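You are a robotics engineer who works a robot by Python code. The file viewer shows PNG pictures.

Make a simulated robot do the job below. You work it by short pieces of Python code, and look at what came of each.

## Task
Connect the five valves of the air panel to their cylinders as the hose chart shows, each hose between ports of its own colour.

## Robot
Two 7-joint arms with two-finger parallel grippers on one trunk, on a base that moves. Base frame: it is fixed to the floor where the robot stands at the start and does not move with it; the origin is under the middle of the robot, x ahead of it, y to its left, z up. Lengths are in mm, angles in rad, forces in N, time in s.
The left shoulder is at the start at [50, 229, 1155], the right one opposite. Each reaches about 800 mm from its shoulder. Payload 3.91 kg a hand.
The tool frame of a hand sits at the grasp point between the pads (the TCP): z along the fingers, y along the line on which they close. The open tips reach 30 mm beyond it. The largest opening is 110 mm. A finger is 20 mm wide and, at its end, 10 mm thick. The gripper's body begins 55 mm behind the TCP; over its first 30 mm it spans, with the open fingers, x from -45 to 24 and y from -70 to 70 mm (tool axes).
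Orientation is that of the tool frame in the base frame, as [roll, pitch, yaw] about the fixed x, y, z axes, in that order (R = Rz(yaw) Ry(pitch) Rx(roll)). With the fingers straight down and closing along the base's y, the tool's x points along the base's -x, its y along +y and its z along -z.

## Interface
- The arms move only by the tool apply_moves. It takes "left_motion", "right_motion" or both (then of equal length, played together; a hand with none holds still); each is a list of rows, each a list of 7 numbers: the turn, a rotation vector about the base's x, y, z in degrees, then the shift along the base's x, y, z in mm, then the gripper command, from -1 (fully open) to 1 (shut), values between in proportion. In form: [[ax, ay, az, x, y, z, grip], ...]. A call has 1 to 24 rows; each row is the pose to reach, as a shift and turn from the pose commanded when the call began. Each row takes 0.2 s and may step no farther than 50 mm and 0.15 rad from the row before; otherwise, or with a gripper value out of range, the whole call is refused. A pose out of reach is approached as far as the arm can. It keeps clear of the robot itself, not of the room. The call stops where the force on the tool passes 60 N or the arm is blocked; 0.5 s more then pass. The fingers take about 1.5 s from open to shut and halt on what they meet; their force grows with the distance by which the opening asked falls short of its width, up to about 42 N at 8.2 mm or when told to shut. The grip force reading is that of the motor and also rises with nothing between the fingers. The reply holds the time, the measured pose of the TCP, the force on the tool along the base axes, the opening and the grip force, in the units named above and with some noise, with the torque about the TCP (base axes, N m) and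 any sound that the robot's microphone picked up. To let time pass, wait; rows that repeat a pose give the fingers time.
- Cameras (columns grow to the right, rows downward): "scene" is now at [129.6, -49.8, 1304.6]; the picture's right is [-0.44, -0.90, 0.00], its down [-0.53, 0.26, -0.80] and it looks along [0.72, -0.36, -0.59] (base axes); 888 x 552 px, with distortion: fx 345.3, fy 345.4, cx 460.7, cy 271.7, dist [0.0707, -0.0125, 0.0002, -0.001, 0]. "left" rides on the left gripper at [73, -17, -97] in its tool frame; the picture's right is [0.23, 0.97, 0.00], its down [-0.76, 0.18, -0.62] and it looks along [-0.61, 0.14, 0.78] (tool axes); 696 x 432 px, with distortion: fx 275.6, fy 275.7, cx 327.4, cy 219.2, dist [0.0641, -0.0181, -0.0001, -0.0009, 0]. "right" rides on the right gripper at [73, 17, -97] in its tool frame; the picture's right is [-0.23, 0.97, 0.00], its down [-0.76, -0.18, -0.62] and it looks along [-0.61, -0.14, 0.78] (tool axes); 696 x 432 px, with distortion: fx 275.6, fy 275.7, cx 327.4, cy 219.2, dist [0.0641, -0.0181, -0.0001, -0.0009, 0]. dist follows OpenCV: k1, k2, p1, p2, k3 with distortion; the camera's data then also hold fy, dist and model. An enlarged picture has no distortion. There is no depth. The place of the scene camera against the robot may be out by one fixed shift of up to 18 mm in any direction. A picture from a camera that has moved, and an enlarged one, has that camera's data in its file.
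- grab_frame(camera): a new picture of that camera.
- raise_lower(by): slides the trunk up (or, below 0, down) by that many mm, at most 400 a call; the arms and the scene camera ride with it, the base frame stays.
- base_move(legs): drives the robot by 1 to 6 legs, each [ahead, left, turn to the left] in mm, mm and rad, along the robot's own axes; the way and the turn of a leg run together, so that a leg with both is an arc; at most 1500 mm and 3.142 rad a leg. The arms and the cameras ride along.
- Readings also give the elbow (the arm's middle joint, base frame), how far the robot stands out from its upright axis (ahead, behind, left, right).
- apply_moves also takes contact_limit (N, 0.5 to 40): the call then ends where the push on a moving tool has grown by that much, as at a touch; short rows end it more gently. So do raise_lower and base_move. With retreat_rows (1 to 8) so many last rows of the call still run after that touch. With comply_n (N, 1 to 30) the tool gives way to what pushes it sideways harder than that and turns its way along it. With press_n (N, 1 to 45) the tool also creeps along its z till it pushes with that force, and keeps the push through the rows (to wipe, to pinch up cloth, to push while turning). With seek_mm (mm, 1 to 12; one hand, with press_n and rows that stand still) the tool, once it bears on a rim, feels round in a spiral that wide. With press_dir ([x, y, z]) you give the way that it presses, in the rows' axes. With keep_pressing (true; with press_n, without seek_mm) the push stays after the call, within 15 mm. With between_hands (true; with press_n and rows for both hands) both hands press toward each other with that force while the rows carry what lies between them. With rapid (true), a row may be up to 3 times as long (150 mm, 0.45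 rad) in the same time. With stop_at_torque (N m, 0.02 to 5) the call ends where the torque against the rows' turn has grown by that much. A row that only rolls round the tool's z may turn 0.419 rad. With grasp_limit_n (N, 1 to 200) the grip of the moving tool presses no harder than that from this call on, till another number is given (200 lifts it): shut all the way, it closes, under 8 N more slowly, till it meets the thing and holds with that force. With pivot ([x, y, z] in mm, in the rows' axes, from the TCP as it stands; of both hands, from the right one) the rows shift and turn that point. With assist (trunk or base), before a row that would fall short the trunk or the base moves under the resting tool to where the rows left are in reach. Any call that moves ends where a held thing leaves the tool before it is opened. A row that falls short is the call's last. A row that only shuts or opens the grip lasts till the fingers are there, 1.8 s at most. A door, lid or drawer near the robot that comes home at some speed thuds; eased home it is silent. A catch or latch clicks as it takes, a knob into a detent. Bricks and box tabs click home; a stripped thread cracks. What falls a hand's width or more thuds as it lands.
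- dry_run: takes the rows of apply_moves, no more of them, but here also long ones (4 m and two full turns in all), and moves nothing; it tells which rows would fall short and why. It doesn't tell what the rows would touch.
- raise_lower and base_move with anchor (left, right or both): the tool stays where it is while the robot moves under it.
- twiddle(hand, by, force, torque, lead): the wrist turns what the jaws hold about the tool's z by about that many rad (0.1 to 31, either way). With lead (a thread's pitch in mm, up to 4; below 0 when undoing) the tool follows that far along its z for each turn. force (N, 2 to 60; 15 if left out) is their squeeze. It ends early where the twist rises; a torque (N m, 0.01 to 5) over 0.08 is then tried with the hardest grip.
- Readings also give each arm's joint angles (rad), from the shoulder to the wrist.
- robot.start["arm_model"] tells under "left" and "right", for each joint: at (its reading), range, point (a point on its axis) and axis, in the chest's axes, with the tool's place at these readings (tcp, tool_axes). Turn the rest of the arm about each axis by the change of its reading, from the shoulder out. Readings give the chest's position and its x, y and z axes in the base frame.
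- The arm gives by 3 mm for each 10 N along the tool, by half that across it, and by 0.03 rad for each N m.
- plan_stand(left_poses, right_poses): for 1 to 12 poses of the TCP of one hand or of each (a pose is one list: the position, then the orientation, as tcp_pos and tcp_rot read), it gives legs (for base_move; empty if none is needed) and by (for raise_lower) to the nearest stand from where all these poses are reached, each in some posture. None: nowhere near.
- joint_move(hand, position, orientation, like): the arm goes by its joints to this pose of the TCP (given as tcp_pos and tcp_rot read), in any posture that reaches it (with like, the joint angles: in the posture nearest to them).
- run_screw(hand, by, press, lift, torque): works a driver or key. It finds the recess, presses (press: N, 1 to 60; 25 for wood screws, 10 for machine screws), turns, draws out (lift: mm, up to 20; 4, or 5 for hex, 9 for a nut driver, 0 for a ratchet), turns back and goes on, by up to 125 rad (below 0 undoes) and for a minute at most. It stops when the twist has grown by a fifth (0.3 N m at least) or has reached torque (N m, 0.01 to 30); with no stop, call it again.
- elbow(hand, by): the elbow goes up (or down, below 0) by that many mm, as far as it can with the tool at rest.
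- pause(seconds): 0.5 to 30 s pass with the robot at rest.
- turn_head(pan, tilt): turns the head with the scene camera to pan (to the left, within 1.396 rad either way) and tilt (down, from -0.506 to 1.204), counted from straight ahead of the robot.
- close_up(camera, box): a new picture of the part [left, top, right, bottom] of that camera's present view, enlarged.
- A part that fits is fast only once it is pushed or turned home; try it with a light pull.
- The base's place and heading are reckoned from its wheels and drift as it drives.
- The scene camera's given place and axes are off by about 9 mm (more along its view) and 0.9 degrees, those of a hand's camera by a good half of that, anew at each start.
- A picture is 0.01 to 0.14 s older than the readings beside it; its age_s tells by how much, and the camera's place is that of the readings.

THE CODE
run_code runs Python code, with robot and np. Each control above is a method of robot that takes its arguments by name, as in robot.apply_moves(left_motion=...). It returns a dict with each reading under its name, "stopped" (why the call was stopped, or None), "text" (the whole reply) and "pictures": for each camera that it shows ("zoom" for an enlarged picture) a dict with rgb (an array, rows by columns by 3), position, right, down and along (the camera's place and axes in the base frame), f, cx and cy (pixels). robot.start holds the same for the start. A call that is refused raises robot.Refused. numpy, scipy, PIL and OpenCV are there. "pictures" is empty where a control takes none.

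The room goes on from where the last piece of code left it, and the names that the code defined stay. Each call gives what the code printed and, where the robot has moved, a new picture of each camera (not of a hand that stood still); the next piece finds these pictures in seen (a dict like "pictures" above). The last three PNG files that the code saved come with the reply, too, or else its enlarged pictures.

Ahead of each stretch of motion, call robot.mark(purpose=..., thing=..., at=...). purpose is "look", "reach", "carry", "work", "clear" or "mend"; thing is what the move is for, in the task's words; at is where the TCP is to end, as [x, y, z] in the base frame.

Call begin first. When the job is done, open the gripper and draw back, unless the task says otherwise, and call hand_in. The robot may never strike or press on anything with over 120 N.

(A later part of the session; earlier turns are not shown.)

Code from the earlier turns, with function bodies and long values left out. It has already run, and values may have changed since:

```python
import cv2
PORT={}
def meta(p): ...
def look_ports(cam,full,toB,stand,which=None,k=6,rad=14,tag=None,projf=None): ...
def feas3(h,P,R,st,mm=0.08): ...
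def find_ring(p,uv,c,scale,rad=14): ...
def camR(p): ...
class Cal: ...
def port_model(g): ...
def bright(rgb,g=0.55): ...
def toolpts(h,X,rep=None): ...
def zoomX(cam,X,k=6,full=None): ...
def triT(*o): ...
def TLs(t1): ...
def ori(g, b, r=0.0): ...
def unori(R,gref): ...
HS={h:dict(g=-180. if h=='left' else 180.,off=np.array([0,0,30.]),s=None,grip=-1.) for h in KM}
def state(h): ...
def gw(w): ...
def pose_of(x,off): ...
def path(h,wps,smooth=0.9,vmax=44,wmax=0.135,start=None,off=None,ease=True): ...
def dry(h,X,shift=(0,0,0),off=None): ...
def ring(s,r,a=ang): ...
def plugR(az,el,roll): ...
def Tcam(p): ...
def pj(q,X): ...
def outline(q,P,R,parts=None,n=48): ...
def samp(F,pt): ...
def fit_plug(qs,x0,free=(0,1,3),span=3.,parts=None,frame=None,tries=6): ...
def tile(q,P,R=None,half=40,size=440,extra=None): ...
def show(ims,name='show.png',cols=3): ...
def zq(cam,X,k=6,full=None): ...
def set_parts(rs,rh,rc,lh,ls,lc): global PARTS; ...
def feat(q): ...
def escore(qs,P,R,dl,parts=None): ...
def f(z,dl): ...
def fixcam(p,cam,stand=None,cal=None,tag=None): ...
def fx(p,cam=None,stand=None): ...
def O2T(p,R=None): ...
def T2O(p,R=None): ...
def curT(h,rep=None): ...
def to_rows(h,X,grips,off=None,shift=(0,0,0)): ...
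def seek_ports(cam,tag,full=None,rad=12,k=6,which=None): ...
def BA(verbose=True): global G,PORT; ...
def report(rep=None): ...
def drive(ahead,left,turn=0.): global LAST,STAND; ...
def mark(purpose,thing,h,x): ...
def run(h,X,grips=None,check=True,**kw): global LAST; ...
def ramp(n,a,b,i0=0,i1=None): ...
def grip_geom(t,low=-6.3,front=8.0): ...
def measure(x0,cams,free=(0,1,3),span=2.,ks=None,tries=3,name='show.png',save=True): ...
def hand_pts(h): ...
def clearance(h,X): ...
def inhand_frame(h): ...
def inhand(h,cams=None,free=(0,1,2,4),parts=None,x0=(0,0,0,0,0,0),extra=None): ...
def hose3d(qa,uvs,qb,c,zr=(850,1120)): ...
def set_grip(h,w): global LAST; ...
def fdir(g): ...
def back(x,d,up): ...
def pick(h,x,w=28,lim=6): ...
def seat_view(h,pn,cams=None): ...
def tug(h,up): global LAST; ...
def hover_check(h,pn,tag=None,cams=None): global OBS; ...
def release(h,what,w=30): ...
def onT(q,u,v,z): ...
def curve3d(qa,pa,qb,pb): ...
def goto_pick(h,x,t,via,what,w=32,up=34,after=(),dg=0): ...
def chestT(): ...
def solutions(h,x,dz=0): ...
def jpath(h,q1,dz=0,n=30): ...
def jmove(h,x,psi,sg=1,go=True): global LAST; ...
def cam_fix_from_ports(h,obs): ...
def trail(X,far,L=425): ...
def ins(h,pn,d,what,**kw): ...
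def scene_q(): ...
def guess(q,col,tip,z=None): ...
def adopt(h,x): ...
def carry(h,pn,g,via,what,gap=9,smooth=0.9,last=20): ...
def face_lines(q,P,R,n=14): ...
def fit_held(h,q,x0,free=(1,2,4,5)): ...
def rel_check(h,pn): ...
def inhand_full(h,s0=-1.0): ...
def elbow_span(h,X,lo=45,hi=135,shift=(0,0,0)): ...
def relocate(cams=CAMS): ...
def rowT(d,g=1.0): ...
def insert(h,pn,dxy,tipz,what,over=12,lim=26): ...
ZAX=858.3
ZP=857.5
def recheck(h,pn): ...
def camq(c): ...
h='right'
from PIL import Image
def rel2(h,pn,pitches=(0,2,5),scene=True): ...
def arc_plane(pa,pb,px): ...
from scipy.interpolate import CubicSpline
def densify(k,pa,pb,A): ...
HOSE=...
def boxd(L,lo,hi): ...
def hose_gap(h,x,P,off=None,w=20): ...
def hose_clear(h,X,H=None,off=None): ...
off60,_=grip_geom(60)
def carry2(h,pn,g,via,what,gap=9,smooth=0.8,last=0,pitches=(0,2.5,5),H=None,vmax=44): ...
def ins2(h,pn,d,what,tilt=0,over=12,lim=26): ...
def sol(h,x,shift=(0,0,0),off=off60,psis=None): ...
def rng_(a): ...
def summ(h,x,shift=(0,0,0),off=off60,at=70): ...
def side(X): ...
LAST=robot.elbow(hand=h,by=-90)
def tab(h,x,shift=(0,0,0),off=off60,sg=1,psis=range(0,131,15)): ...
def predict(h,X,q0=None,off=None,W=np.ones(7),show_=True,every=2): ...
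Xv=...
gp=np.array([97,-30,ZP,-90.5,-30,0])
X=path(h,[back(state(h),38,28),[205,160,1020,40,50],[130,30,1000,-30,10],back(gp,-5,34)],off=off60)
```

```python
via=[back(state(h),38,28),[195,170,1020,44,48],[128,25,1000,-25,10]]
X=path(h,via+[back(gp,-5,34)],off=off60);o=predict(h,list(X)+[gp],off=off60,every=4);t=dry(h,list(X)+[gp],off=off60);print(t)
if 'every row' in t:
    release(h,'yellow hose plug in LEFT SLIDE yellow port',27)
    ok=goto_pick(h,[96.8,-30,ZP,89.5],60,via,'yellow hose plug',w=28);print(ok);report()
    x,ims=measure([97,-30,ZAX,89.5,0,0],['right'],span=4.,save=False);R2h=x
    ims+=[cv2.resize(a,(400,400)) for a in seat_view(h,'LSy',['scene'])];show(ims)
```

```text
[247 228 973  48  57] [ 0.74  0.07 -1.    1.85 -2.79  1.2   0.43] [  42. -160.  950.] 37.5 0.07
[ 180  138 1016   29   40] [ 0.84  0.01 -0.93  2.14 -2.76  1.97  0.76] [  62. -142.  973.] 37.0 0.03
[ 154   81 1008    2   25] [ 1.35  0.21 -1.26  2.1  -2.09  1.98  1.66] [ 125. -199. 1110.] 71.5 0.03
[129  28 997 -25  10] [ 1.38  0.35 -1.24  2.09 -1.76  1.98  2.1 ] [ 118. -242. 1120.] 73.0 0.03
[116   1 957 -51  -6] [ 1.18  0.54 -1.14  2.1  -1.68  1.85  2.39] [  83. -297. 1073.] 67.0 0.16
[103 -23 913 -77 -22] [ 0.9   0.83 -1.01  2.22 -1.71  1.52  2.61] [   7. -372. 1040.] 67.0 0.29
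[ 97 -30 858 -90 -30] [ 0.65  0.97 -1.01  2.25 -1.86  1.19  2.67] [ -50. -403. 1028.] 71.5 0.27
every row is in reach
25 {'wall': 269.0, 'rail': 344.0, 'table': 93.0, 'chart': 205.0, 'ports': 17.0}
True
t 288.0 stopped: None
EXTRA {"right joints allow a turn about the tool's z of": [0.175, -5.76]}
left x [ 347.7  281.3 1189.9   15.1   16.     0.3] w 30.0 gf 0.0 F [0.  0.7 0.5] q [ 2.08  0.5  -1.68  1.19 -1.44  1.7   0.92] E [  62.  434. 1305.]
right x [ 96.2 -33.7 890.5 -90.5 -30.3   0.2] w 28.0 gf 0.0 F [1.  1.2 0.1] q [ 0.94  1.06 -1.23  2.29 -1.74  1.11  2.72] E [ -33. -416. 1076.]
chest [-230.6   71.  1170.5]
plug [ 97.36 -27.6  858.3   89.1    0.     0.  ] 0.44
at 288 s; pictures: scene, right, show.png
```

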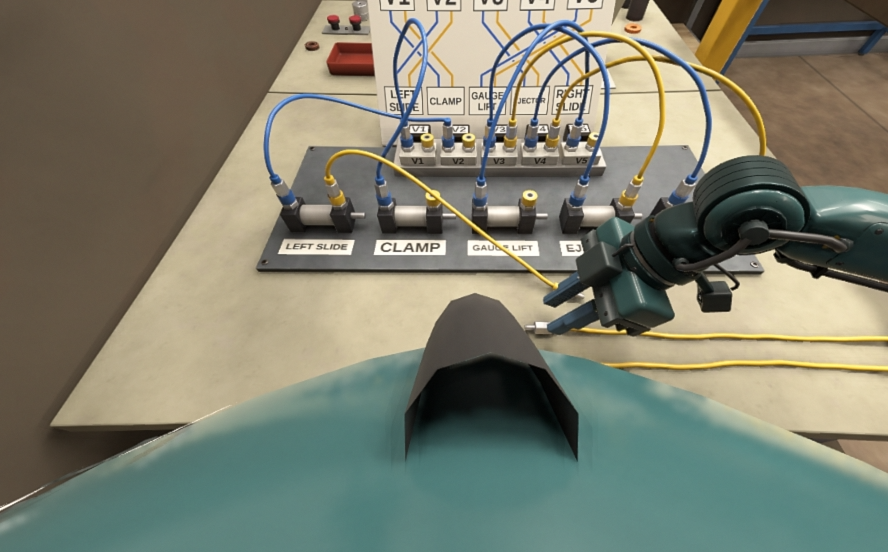

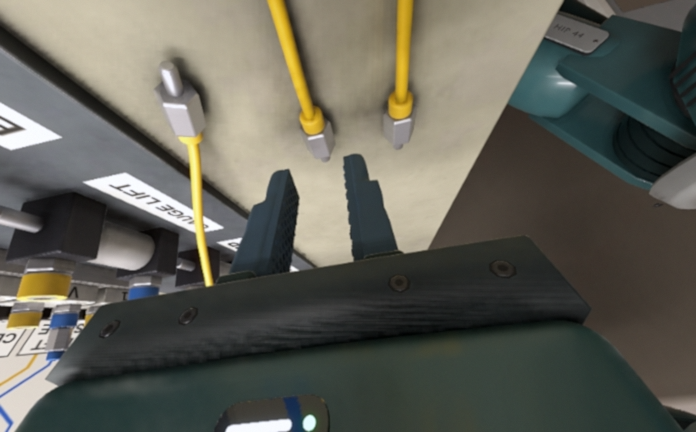

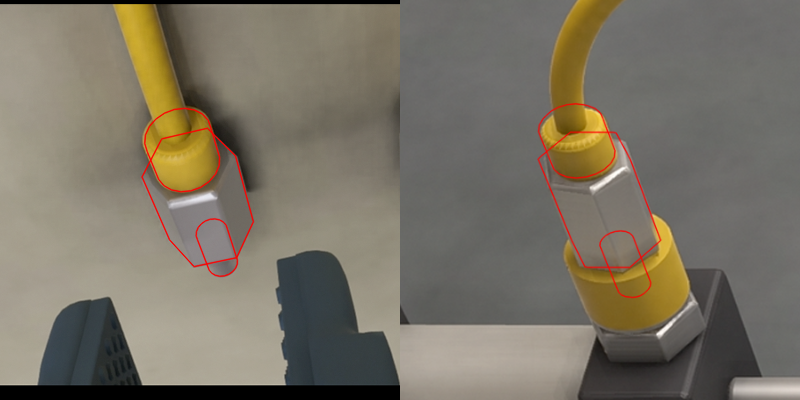

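```python
qr=camq('right');g=guess(qr,(192,143),(168,64));print(np.round(g,1))
LSt,it=measure(g,['right'],free=(0,1,3,4),span=3.,save=False)
ok=pick(h,[97.2,-28.2,ZP,89.2],27);print(ok)
xi,a=inhand_full(h);show([a,cv2.resize(it[0],(550,550))])
```

```text
[ 158.   -68.2  858.3 -116.4]
plug [ 156.86  -70.5   858.3  -114.39   -3.11    0.  ] 0.422
at pick [ 0.3 -0.3 -0.2  0.  -0.3 -0.3] None
width 16.8
True
in hand [-1.  -1.2  1.3  0.   4.3  1. ] 0.573
at 291 s; pictures: scene, right, show.png
```

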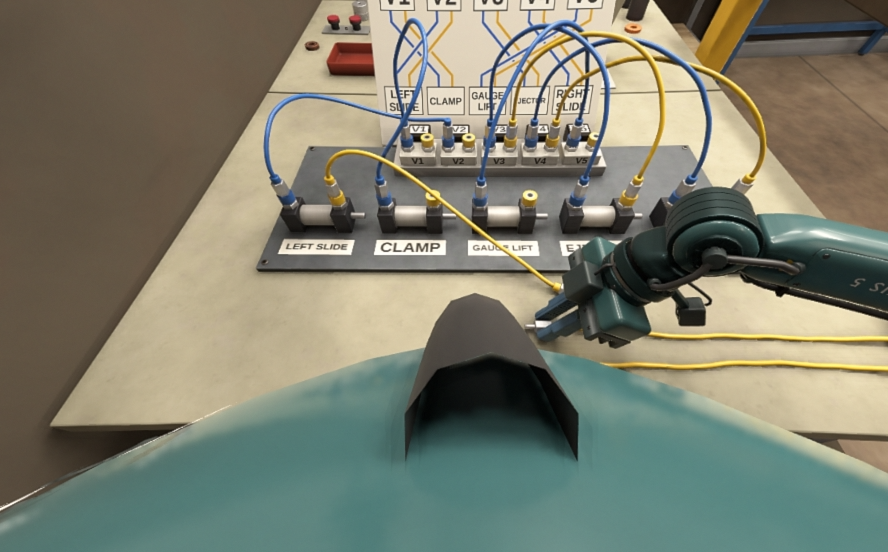

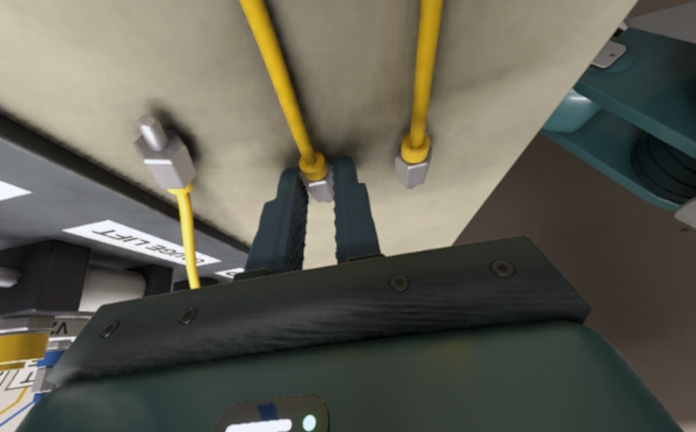

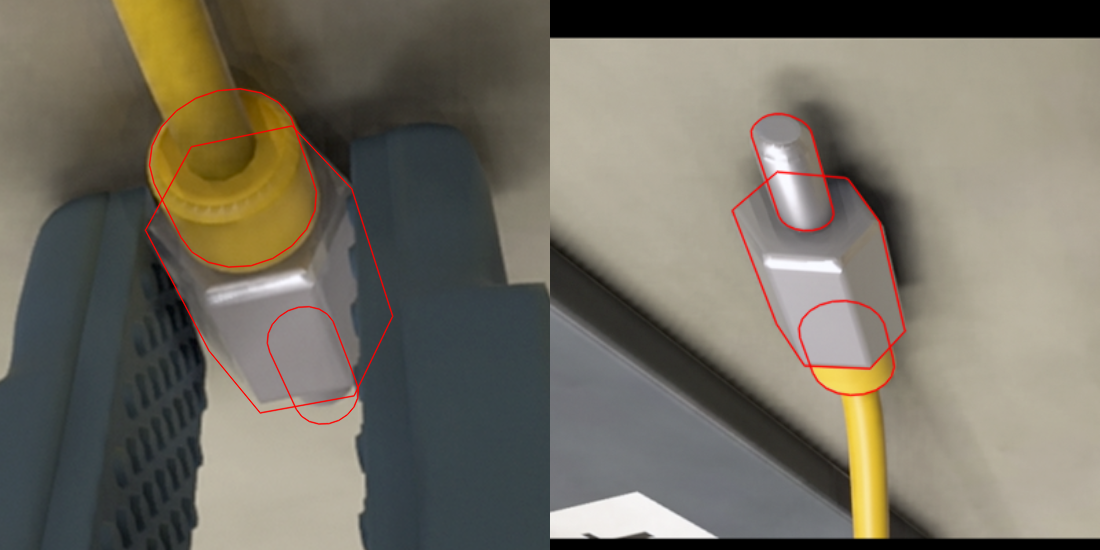

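```python
adopt(h,xi*[1,0.5,0.4,0,0,1])
via=[[104,-22,925,-80,-20],[150,-5,1005,-15,20],[242,-22,1005,32,52]]
X=path(h,via+[[280,-22.2,975,38,60],[280,-22.2,959,38,60]],smooth=0.8)
o=predict(h,list(X)+[X[-1]-[0,0,36,0,0,0]],every=4)
if o[-1][4]>0.05 and min(a[2][2] for a in o)>950:
    ds=carry2(h,'GLy',38,via,'yellow hose plug to GAUGE LIFT yellow port',last=16)
```

```text
[110 -20 936 -71 -14] [ 1.22  0.78 -1.26  2.18 -1.62  1.54  2.61] [  48. -357. 1095.] 76.0 0.33
[128 -13 967 -46   1] [ 1.4   0.57 -1.34  2.11 -1.64  1.77  2.33] [  93. -305. 1130.] 79.0 0.23
[146  -7 998 -21  17] [ 1.55  0.5  -1.42  2.18 -1.77  1.83  2.01] [ 107. -283. 1167.] 85.0 0.18
[ 187  -12 1005    4   33] [ 1.59  0.63 -1.51  2.31 -2.09  1.63  1.59] [  87. -321. 1175.] 89.0 0.2
[ 237  -20 1002   28   50] [ 1.47  0.94 -1.57  2.34 -2.43  1.07  1.13] [  24. -393. 1151.] 89.0 0.18
[280 -22 923  38  60] [ 1.17  0.98 -1.59  2.1  -2.82  0.58  1.06] [  -1. -401. 1096.] 89.5 0.04
at 291 s; pictures: none, as the robot has not moved
```

```python
via=[[104,-22,925,-80,-20],[150,-5,1005,-15,20],[242,-22,1005,35,52]]
X=path(h,via+[[280,-22.2,975,42,60],[280,-22.2,959,42,60]],smooth=0.8)
o=predict(h,list(X)+[X[-1]-[0,0,36,0,0,0]],every=12)
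if o[-1][4]>0.05:
    ds=carry2(h,'GLy',42,via,'yellow hose plug to GAUGE LIFT yellow port',last=16)
```

```text
[148  -6 999 -19  17] [ 1.56  0.5  -1.42  2.18 -1.78  1.82  1.99] [ 107. -283. 1170.] 85.5 0.18
[280 -22 923  42  60] [ 1.2   1.   -1.61  2.07 -2.73  0.48  0.95] [  -2. -404. 1102.] 91.0 0.14
23 {'wall': 461.0, 'rail': 341.0, 'table': 80.0, 'chart': 196.0, 'ports': 26.0} {'3b': (9, 'body', 22), '3y': (33, 'body', 22), '4b': (82, 'body', 22), '4y': (107, 'body', 22), '5b': (50, 'fing', 21), '1b': (153, 'body', 9)}
t 295.6 stopped: None
EXTRA {"right joints allow a turn about the tool's z of": [3.491, -4.189]}
left x [ 347.8  281.5 1189.8   15.1   16.     0.3] w 30.0 gf 0.0 F [ 1.1 -0.4 -0.2] q [ 2.08  0.5  -1.68  1.19 -1.44  1.7   0.92] E [  65.  436. 1305.]
right x [279.3 -22.7 958.2  42.   59.9  -0.5] w 16.8 gf 42.2 F [-0.2 -1.  -0.1] q [ 1.32  1.02 -1.65  2.12 -2.61  0.53  0.91] E [   2. -408. 1126.]
chest [-230.5   71.2 1171. ]
in hand [ 0.   1.2 -2.4  0.   0.   0.7] 0.71
0 d [-1.46 -0.22 -9.06]
in hand [ 0.   1.2 -2.2  0.   2.5  0.4] 0.73
2.5 d [-0.5   0.58 -9.09]
in hand [ 0.   1.2 -1.3  0.   5.  -0.9] 0.77
5 d [ 0.9   1.92 -9.16]
at 296 s; pictures: scene, right, show.png
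```

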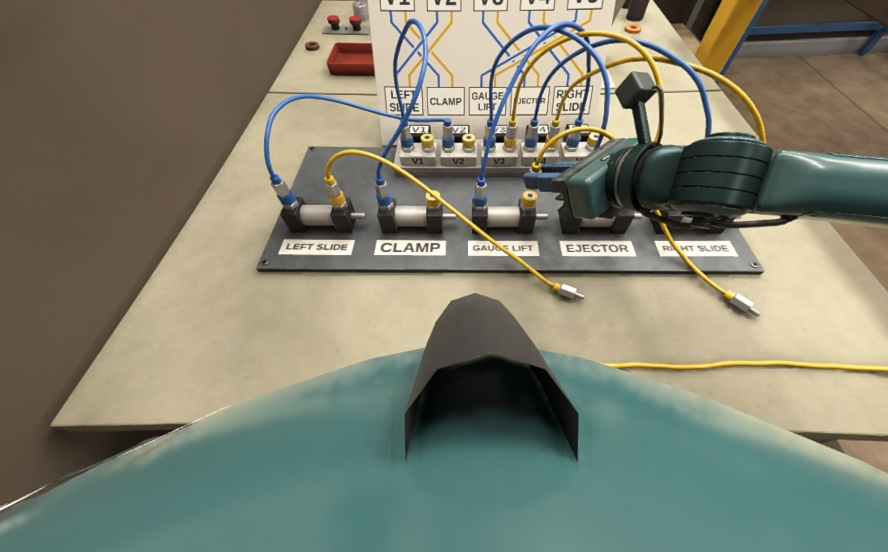

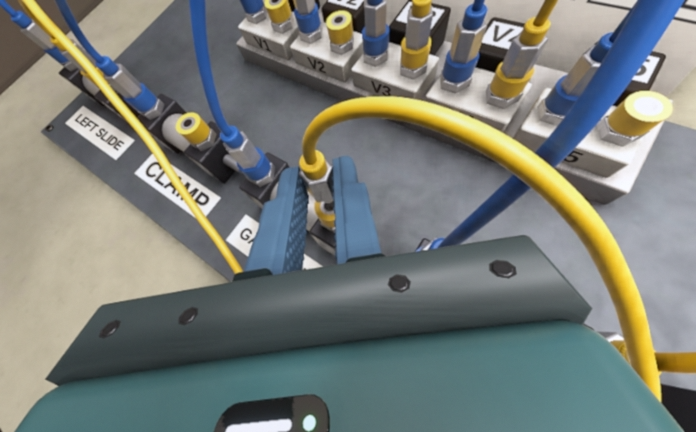

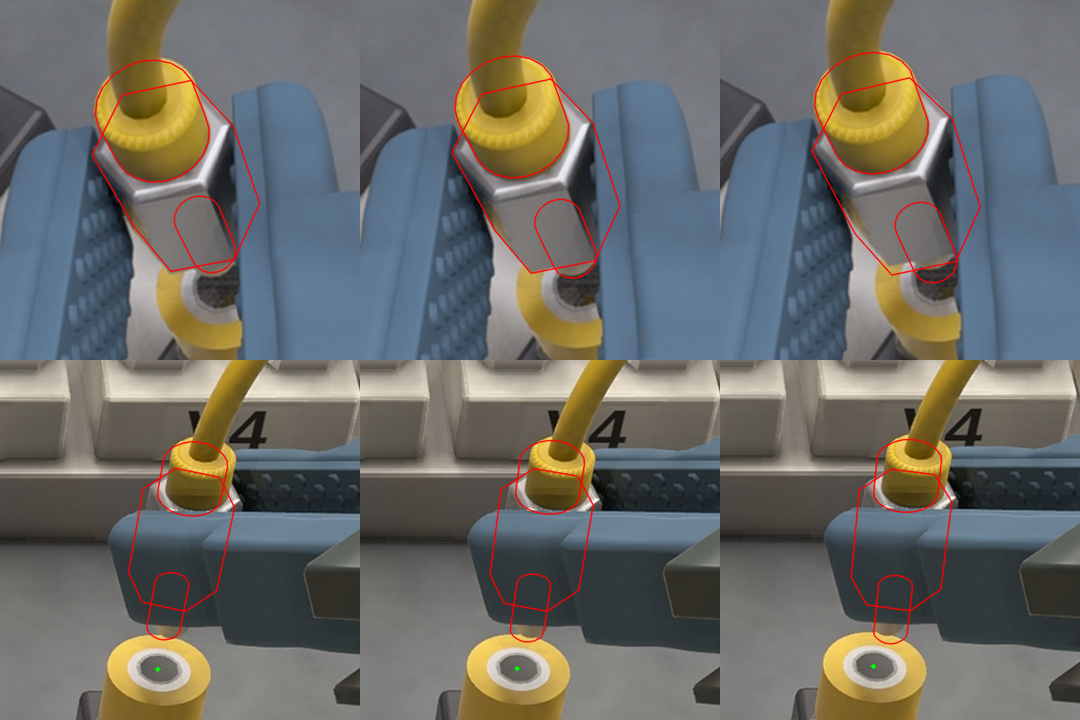

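```python
p=robot.close_up(camera='scene',box=[515,60,715,240])['pictures']['zoom'];Image.fromarray(p['rgb']).save('a.png')
p=robot.close_up(camera='right',box=[400,60,696,432])['pictures']['zoom'];Image.fromarray(p['rgb']).save('b.png')
p=robot.close_up(camera='left',box=[430,170,696,360])['pictures']['zoom'];Image.fromarray(p['rgb']).save('c.png')
qs=scene_q();qr=camq('right');print(qr['position'].round())
curve3d(qr,[(312,140),(335,112),(380,106),(440,120),(500,150),(550,188),(595,235),(625,290)],qs,[(536,165),(543,148),(558,134),(578,128),(598,130),(612,137),(625,148)])
```

```text
[ 238.  -88. 1090.]
(312, 140) [[285.0, -24.0, 991.0], [258.0, -60.0, 1047.0]]
(335, 112) [[293.0, -34.0, 1005.0], [272.0, -55.0, 1038.0]]
(380, 106) [[318.0, -38.0, 985.0], [283.0, -60.0, 1031.0]]
(440, 120) [[387.0, -48.0, 904.0], [287.0, -75.0, 1029.0]]
(500, 150) [[287.0, -90.0, 1026.0]]
(550, 188) [[286.0, -104.0, 1021.0]]
(595, 235) [[285.0, -119.0, 1011.0]]
(625, 290) []
at 296 s; pictures: a.png, b.png, c.png
```

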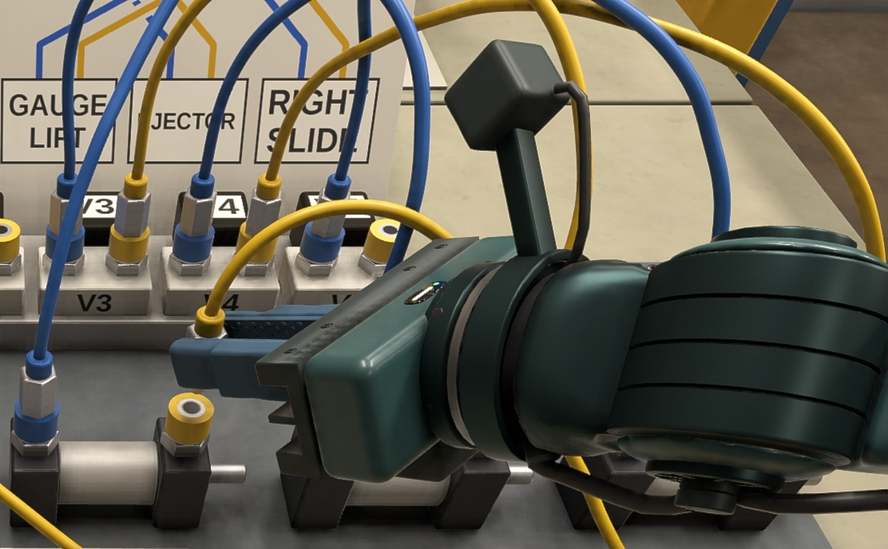

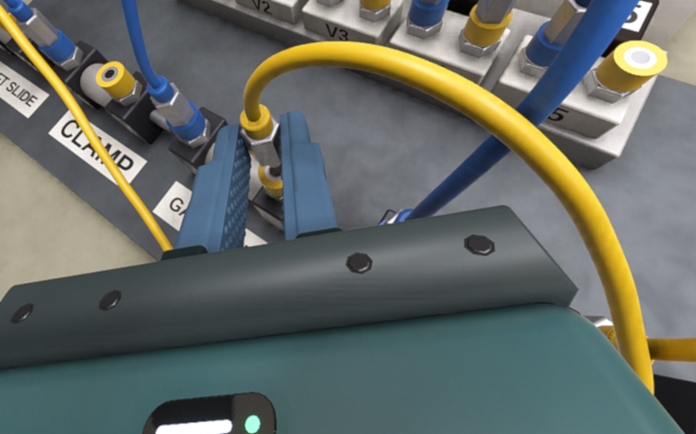

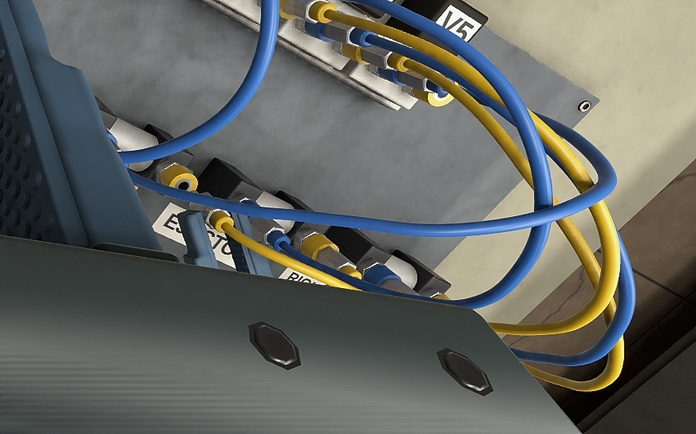

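```python
r=ins2(h,'GLy',np.array([-0.8,0.8,-9.1]),'yellow hose plug into GAUGE LIFT yellow port');print(r);report()
q=scene_q();g=guess(q,(727,296),(760,315));print(np.round(g,1))
R2t,ims=measure(g,['scene'],free=(0,1,3,4),span=3.)
```

```text
depth 12.6 moved [ -0.7   1.7 -21.7   0.3   1.4  -0.2] F [ 3.9  1.5 15.4] heard snap stopped None []
tug force [7.03, 2.48, -8.65] [6.6, 3.0, -9.2] rise -1.7 None
True
t 298.9 stopped: None
EXTRA {'left_mean force': [0.18, 0.12, 0.59], 'right_mean force': [7.03, 2.48, -8.65], "right joints allow a turn about the tool's z of": [3.491, -4.189]}
left x [ 348.5  282.  1189.8   15.1   15.9    0.3] w 30.0 gf 0.0 F [-0.6  0.3 -0.6] q [ 2.08  0.5  -1.68  1.19 -1.44  1.7   0.92] E [  64.  432. 1305.]
right x [277.9 -22.7 934.8  42.2  59.5  -0.1] w 16.8 gf 41.8 F [ 5.   5.3 -9.2] q [ 1.19  1.01 -1.56  2.09 -2.64  0.52  0.87] E [  -3. -406. 1103.]
chest [-228.9   70.2 1170. ]
[ 137.  -300.4  858.3 -135.2]
plug [ 138.58 -300.84  858.3  -142.56    2.58    0.  ] 0.573
at 299 s; pictures: scene, right, show.png
```

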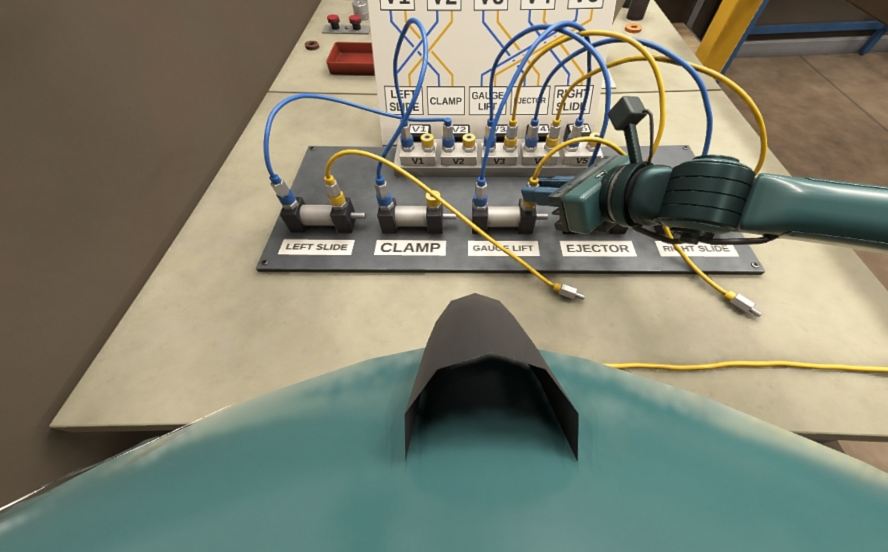

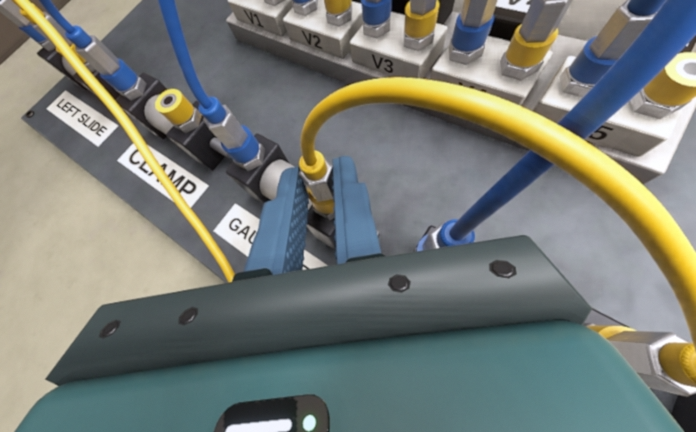

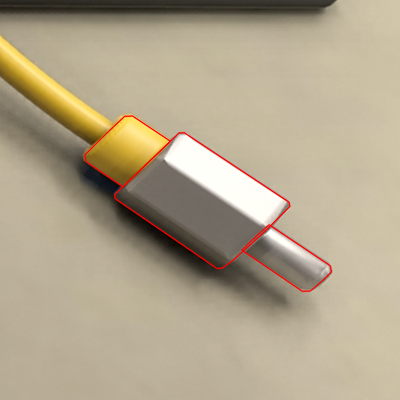

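```python
def spl(P,n=80):
    P=np.array(P,float);s=np.r_[0,np.cumsum(np.linalg.norm(np.diff(P,axis=0),axis=1))];return CubicSpline(s,P)(np.linspace(0,s[-1],n))
H2=dict(HOSE);H2['own']=spl([(280,-22,960),(283,-26,991),(285,-60,1020),(280,-105,1015),(262,-165,975),(215,-225,900),(165,-280,860)])
s0=state(h)
for t,dg in ((60,0),(60,10),(65,10),(65,0)):
    off,_=grip_geom(t);gp=np.array([R2t[0],R2t[1],ZP,R2t[3]+180+dg,t-90,0])
    print(t,dg,{k:v for k,v in hose_clear(h,[gp,back(gp,-5,34)],H2,off).items() if v[0]<60})
t=64;off,_=grip_geom(t);gp=np.array([R2t[0],R2t[1],ZP,R2t[3]+190,t-90,0])
via=[s0+[-42,-18,26,0,0,0],[150,-110,1010,45,35],[125,-265,970,47,-5]]
X0=path(h,via+[back(gp,-5,34)],off=off);print(len(X0),clearance(h,X0),{k:v for k,v in hose_clear(h,X0[1:],H2,off).items() if v[0]<60})
CAR=[[135,-298,920,50,-20],[165,-250,1100,60,5],[250,-195,1195,70,22],[370,-180,1185,78,38],[426,-205,1120,80,54],[428,-212,1045,80,t],[427,-195,985,79,t],[424,-147.2,959,78,t]]
X=path(h,CAR,start=gp,off=off,smooth=0.7);print(len(X),clearance(h,X),{k:v for k,v in hose_clear(h,X,HOSE,off).items() if v[0]<60})
print(np.round(np.linalg.norm(X[:,:3]-(PORT['GLy']+[0,0,31]),axis=1)))
o=predict(h,list(X0)+[gp]+list(X)+[X[-1]-[0,0,36,0,0,0]],off=off,every=3)
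print(dry(h,list(X0[(len(X0)-1)%2::2])+[gp]+list(X[(len(X)-1)%2::2])+[X[-1]-[0,0,38,0,0,0]],off=off))
```

```text
60 0 {'3y': (32, 'cam', 1), '4b': (-10, 'cam', 1), '4y': (30, 'body', 1), 'own': (5, 'cam', 0)}
60 10 {'3y': (20, 'cam', 1), '4b': (13, 'cam', 0), '4y': (38, 'body', 1), 'own': (-18, 'cam', 0)}
65 10 {'3y': (27, 'cam', 1), '4b': (14, 'cam', 1), '4y': (40, 'body', 1), 'own': (-9, 'cam', 0)}
65 0 {'3y': (37, 'cam', 1), '4b': (-6, 'cam', 1), '4y': (36, 'body', 1), 'own': (10, 'cam', 0)}
14 {'wall': 553.0, 'rail': 200.0, 'table': 100.0, 'chart': 213.0, 'ports': 11.0} {'3b': (39, 'fing', 0), '3y': (25, 'cam', 12), '4b': (14, 'cam', 12), '4y': (39, 'body', 12), 'own': (8, 'cam', 12)}
20 {'wall': 683.0, 'rail': 100.0, 'table': 90.0, 'chart': 12.0, 'ports': 26.0} {'3y': (33, 'cam', 0), '4b': (18, 'cam', 0), '4y': (19, 'body', 17), '5b': (28, 'fing', 19)}
[323. 312. 300. 291. 286. 287. 287. 285. 288. 289. 287. 287. 285. 282. 273. 258. 241. 217. 198. 191.]
out of reach [ 424. -206. 1099.   80.   56.    0.]
out of reach [ 425. -207. 1085.   80.   58.    0.]
out of reach [ 426. -208. 1072.   80.   60.    0.]
out of reach [ 427. -208. 1059.   80.   61.    0.]
out of reach [ 427. -206. 1046.   80.   62.    0.]
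out of reach [ 427. -204. 1032.   80.   63.    0.]
out of reach [ 427. -202. 1019.   79.   64.    0.]
out of reach [ 427. -195. 1007.   79.   64.    0.]
out of reach [ 427. -188.  995.   79.   64.    0.]
[200 -70 981  43  49] [ 1.45  1.27 -1.63  2.39 -2.17  0.72  0.61] [ -61. -446. 1156.] 92.0 0.12
[ 146 -143 1000   45   27] [ 1.62  1.38 -1.51  2.39 -1.6   1.19  0.25] [ -93. -458. 1175.] 88.0 0.12
[ 131 -229  978   47    4] [ 1.62  1.36 -1.53  2.21 -1.51  1.57  0.06] [ -86. -455. 1175.] 88.0 0.3
[ 136 -286  919   47  -18] [ 1.54  1.18 -1.68  1.97 -1.64  1.77 -0.02] [ -35. -435. 1164.] 94.0 0.24
[ 139 -301  858   47  -26] [ 1.42  1.08 -1.76  1.83 -1.74  1.73 -0.03] [ -10. -420. 1142.] 98.5 0.27
[ 141 -288  955   52  -15] [ 1.59  1.23 -1.61  2.   -1.6   1.81 -0.12] [ -48. -441. 1172.] 91.0 0.2
[ 163 -256 1075   59    2] [ 1.84  1.25 -1.47  1.96 -1.34  1.84 -0.26] [ -59. -444. 1203.] 82.0 0.17
[ 232 -208 1172   68   18] [ 1.93  1.05 -1.37  1.62 -1.18  1.78 -0.47] [ -13. -415. 1234.] 76.0 0.22
[ 352 -184 1183   77   36] [ 1.8   0.77 -1.3   1.01 -1.11  1.68 -0.92] [  56. -357. 1230.] 72.0 0.33
[ 426 -181  984   79   64] [ 1.35  0.5  -1.1   0.28 -0.85  1.56 -1.67] [ 102. -286. 1116.] 68.0 0.24
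[ 424 -147  923   78   64] [ 1.22  0.49 -1.09  0.39 -0.83  1.42 -1.69] [  94. -284. 1081.] 69.5 0.36
right hand would fall short: row 16 (row 16: the arm is stretched; short by 21.0 mm and 0.052 rad; another posture of the arm reaches the last pose; with assist the robot looks for a place from which the rows are in reach)
at 299 s; pictures: scene
```

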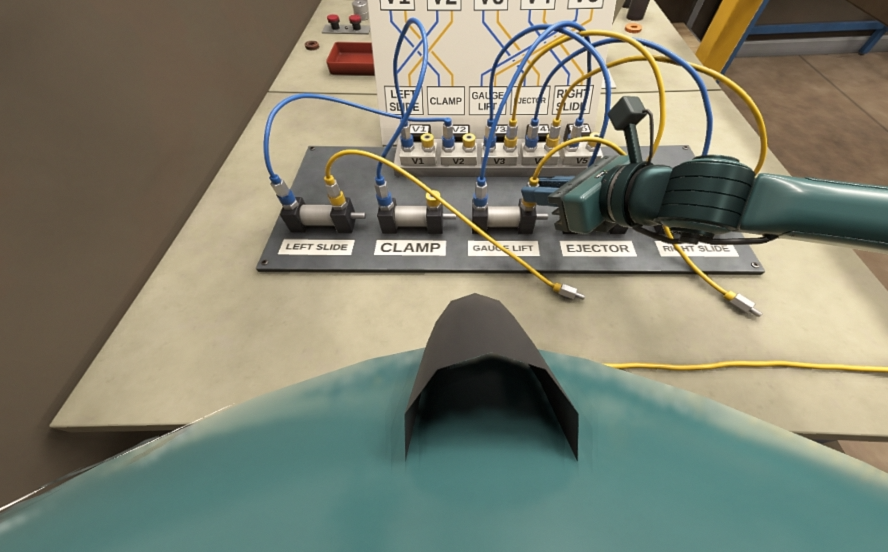

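```python
t=64;off,_=grip_geom(t);gp=np.array([R2t[0],R2t[1],ZP,R2t[3]+187,t-90,0])
CAR=[[135,-298,920,50,-20],[165,-250,1100,60,5],[250,-195,1195,68,22],[370,-178,1185,73,36],[423,-190,1120,74,50],[425,-195,1045,74,58],[425,-183,985,74,t],[424,-147.2,959,74,t]]
X=path(h,CAR,start=gp,off=off,smooth=0.7);print(len(X),clearance(h,X),{k:v for k,v in hose_clear(h,X,HOSE,off).items() if v[0]<60})
X0=path(h,via+[back(gp,-5,38)],off=off)
o=predict(h,list(X0)+[gp]+list(X)+[X[-1]-[0,0,36,0,0,0]],off=off,every=3,show_=False);print([round(a[1][3],2) for a in o[-9:]])
tt=dry(h,list(X0[(len(X0)-1)%2::2])+[gp]+list(X[(len(X)-1)%2::2])+[X[-1]-[0,0,38,0,0,0]],off=off);print(tt)
if 'every row' in tt:
    release(h,'yellow hose plug in GAUGE LIFT yellow port',27)
    ok=goto_pick(h,[R2t[0],R2t[1],ZP,R2t[3]],t,via,'yellow hose tail plug',w=30,up=38,dg=7);print(ok);report()
    x,ims=measure(R2t*[1,1,1,1,0,1],['right'],free=(0,1,3),span=5.,save=False);R2th=x
    ims+=[cv2.resize(a,(400,400)) for a in seat_view(h,'GLy',['scene'])];show(ims)
```

```text
19 {'wall': 682.0, 'rail': 128.0, 'table': 90.0, 'chart': 21.0, 'ports': 15.0} {'3y': (34, 'cam', 0), '4b': (14, 'cam', 0), '4y': (6, 'body', 16), '5b': (27, 'fing', 18)}
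[np.float64(0.99), np.float64(0.83), np.float64(0.71), np.float64(0.68), np.float64(0.67), np.float64(0.67), np.float64(0.71), np.float64(0.72), np.float64(0.62)]
every row is in reach
14 {'wall': 553.0, 'rail': 199.0, 'table': 100.0, 'chart': 213.0, 'ports': 12.0}
True
t 303.6 stopped: None
EXTRA {"right joints allow a turn about the tool's z of": [2.967, -2.967]}
left x [ 346.7  280.8 1191.    15.1   16.     0.3] w 30.0 gf 0.0 F [1.5 0.4 0.3] q [ 2.08  0.5  -1.68  1.18 -1.43  1.7   0.91] E [  63.  433. 1307.]
right x [ 142.  -297.3  901.2   44.6  -26.    -0. ] w 29.7 gf 0.0 F [ 0.   0.  -0.1] q [ 1.57  1.08 -1.8   1.84 -1.63  1.8   0.  ] E [ -13. -422. 1165.]
chest [-230.3   70.1 1169. ]
plug [ 138.38 -298.65  858.3  -139.75    0.      0.  ] 0.441
at 304 s; pictures: scene, right, show.png
```

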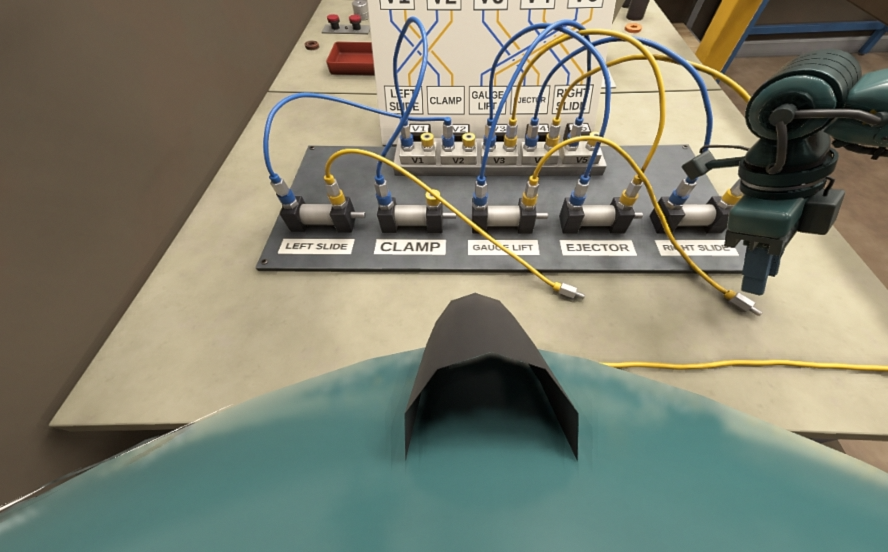

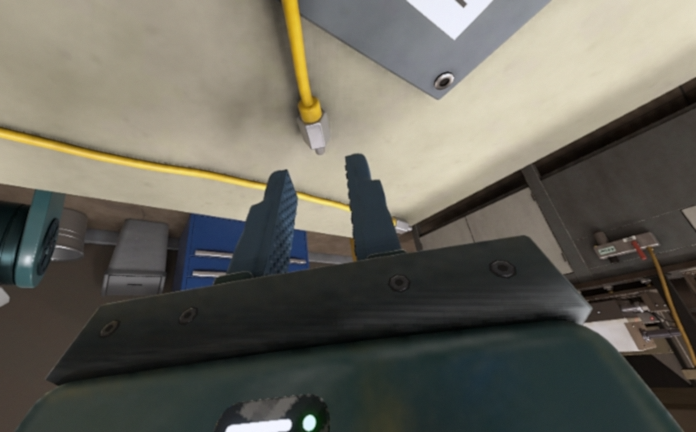

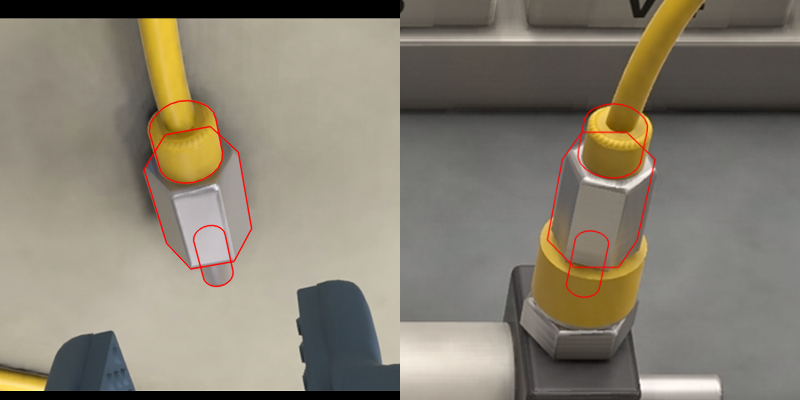

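```python
ok=pick(h,[138.4,-299.1,ZP,-136.0],29);print(ok)
xi,a=inhand_full(h);show([a])
```

```text
at pick [1.2 0.1 1.  0.1 0.1 0.1] None
width 16.5
True
in hand [-1.  -0.5  2.5  0.  -1.  -3.1] 0.695
at 307 s; pictures: scene, right, show.png
```

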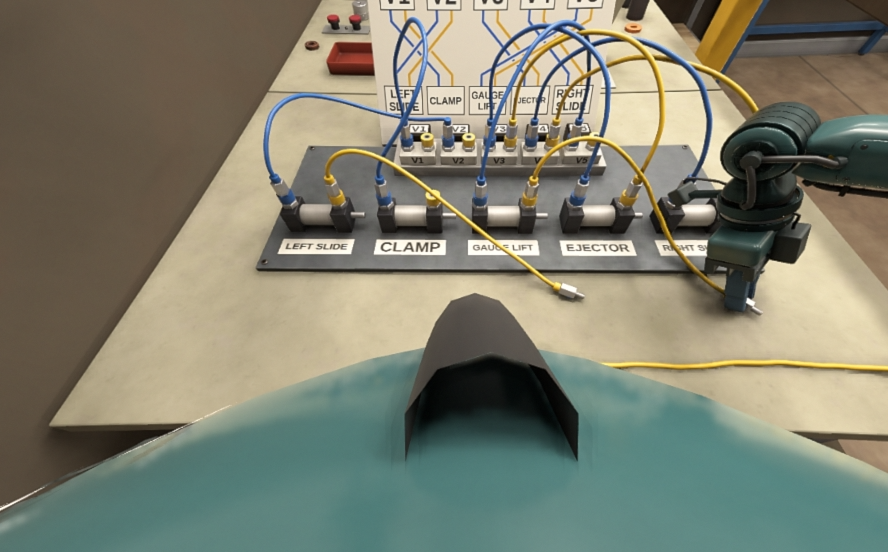

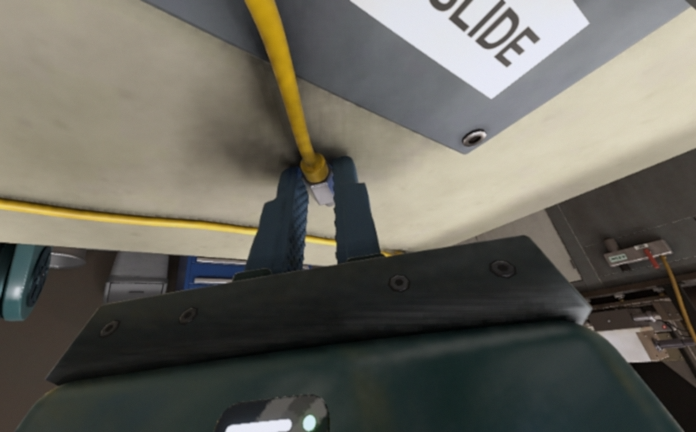

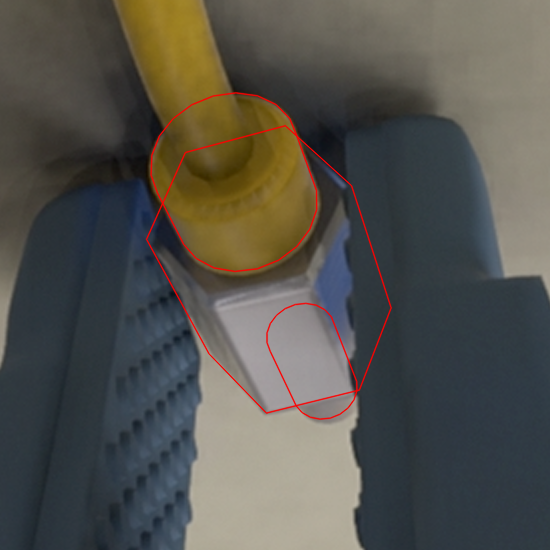

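```python
adopt(h,xi*[1,0.5,0.6,0,0,1])
t=HS[h]['th']
via=[[133,-300,920,48,-20],[160,-255,1105,60,5],[245,-190,1210,68,22],[370,-165,1205,73,36],[423,-188,1120,74,50],[425,-195,1045,74,58],[425,-183,985,74,t]]
ds=carry2(h,'V5y',74,via,'yellow hose plug to V5 yellow port',smooth=0.7,vmax=40)
```

```text
22 {'wall': 680.0, 'rail': 128.0, 'table': 89.0, 'chart': 21.0, 'ports': 14.0} {'3b': (101, 'cam', 0), '3y': (34, 'cam', 0), '4b': (12, 'cam', 0), '4y': (7, 'body', 19), '5b': (25, 'fing', 21), '1b': (295, 'fing', 13)}
t 311.3 stopped: None
EXTRA {"right joints allow a turn about the tool's z of": [4.712, -1.571]}
left x [ 347.5  280.7 1189.    15.1   16.     0.3] w 30.0 gf 0.0 F [-0.3  0.2 -0.1] q [ 2.08  0.5  -1.68  1.19 -1.44  1.7   0.92] E [  64.  432. 1307.]
right x [ 422.5 -147.7  955.6   74.    64.2    0.3] w 16.5 gf 42.1 F [-0.2 -0.7 -0.6] q [ 1.19  0.63 -1.09  0.69 -0.83  1.27 -1.51] E [  72. -321. 1082.]
chest [-229.8   70.3 1172.7]
in hand [ 0.   0.8 -2.3  0.   0.  -1.1] 0.73
0 d [-0.21 -1.56 -5.57]
in hand [ 0.   0.8 -1.7  0.   2.5 -2.1] 0.694
2.5 d [ 0.25  0.06 -5.59]
in hand [ 0.   0.9 -0.9  0.   5.  -2.7] 0.727
5 d [ 0.66  1.87 -5.65]
at 312 s; pictures: scene, right, show.png
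```

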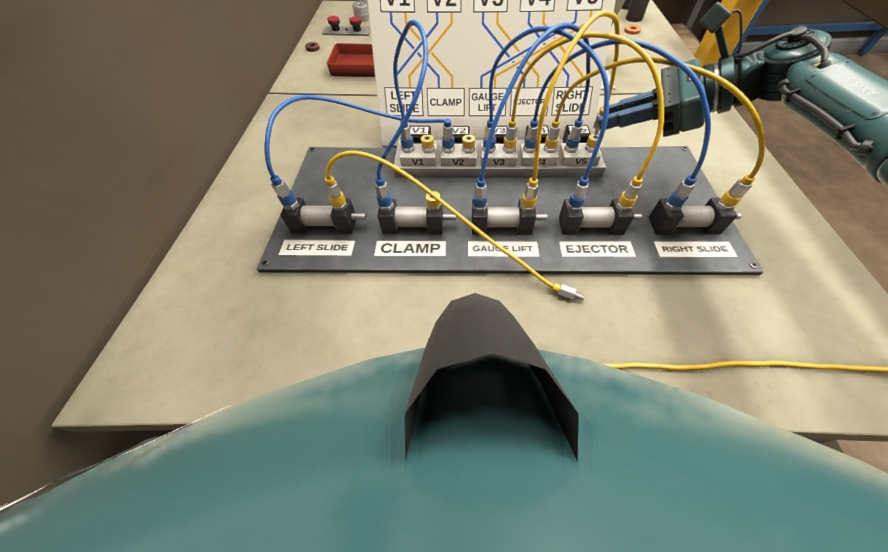

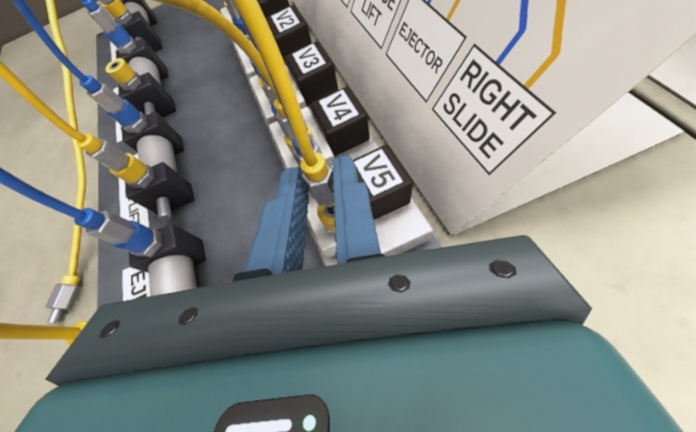

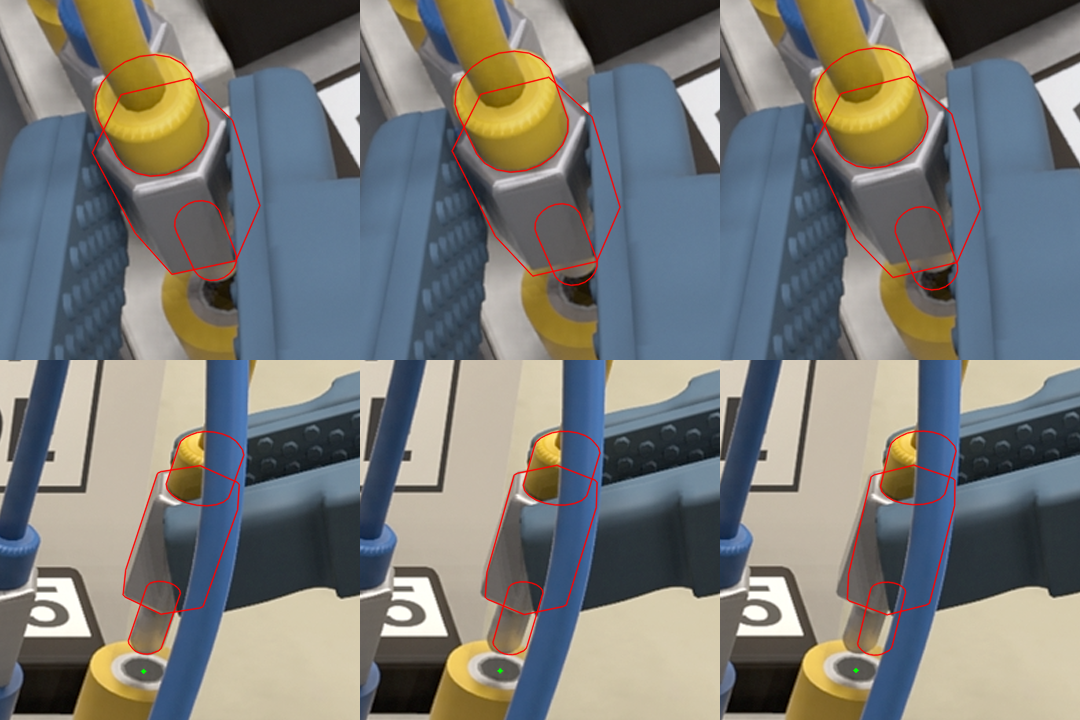

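```python
r=ins2(h,'V5y',np.array([-0.2,-1.4,-5.6]),'yellow hose plug into V5 yellow port');print(r);report()
```

```text
depth 10.9 moved [ -0.3  -2.5 -16.5   0.1   1.4  -0.3] F [-1.9  1.  15.7] heard snap stopped None []
tug force [4.51, 1.09, -9.65] [4.7, 1.6, -9.4] rise -0.1 None
True
t 314.6 stopped: None
EXTRA {'left_mean force': [-0.27, -0.36, 0.45], 'right_mean force': [4.51, 1.09, -9.65], "right joints allow a turn about the tool's z of": [4.712, -1.396]}
left x [ 349.5  281.4 1189.3   15.1   15.9    0.3] w 30.0 gf 0.1 F [-0.1 -0.7  0.1] q [ 2.08  0.5  -1.68  1.19 -1.44  1.7   0.92] E [  62.  435. 1307.]
right x [ 423.2 -148.2  939.    74.1   63.7    0.3] w 16.5 gf 42.0 F [ 3.7  3.3 -9.4] q [ 1.17  0.61 -1.09  0.66 -0.83  1.27 -1.54] E [  73. -317. 1078.]
chest [-229.3   69.4 1171.9]
at 315 s; pictures: scene, right
```

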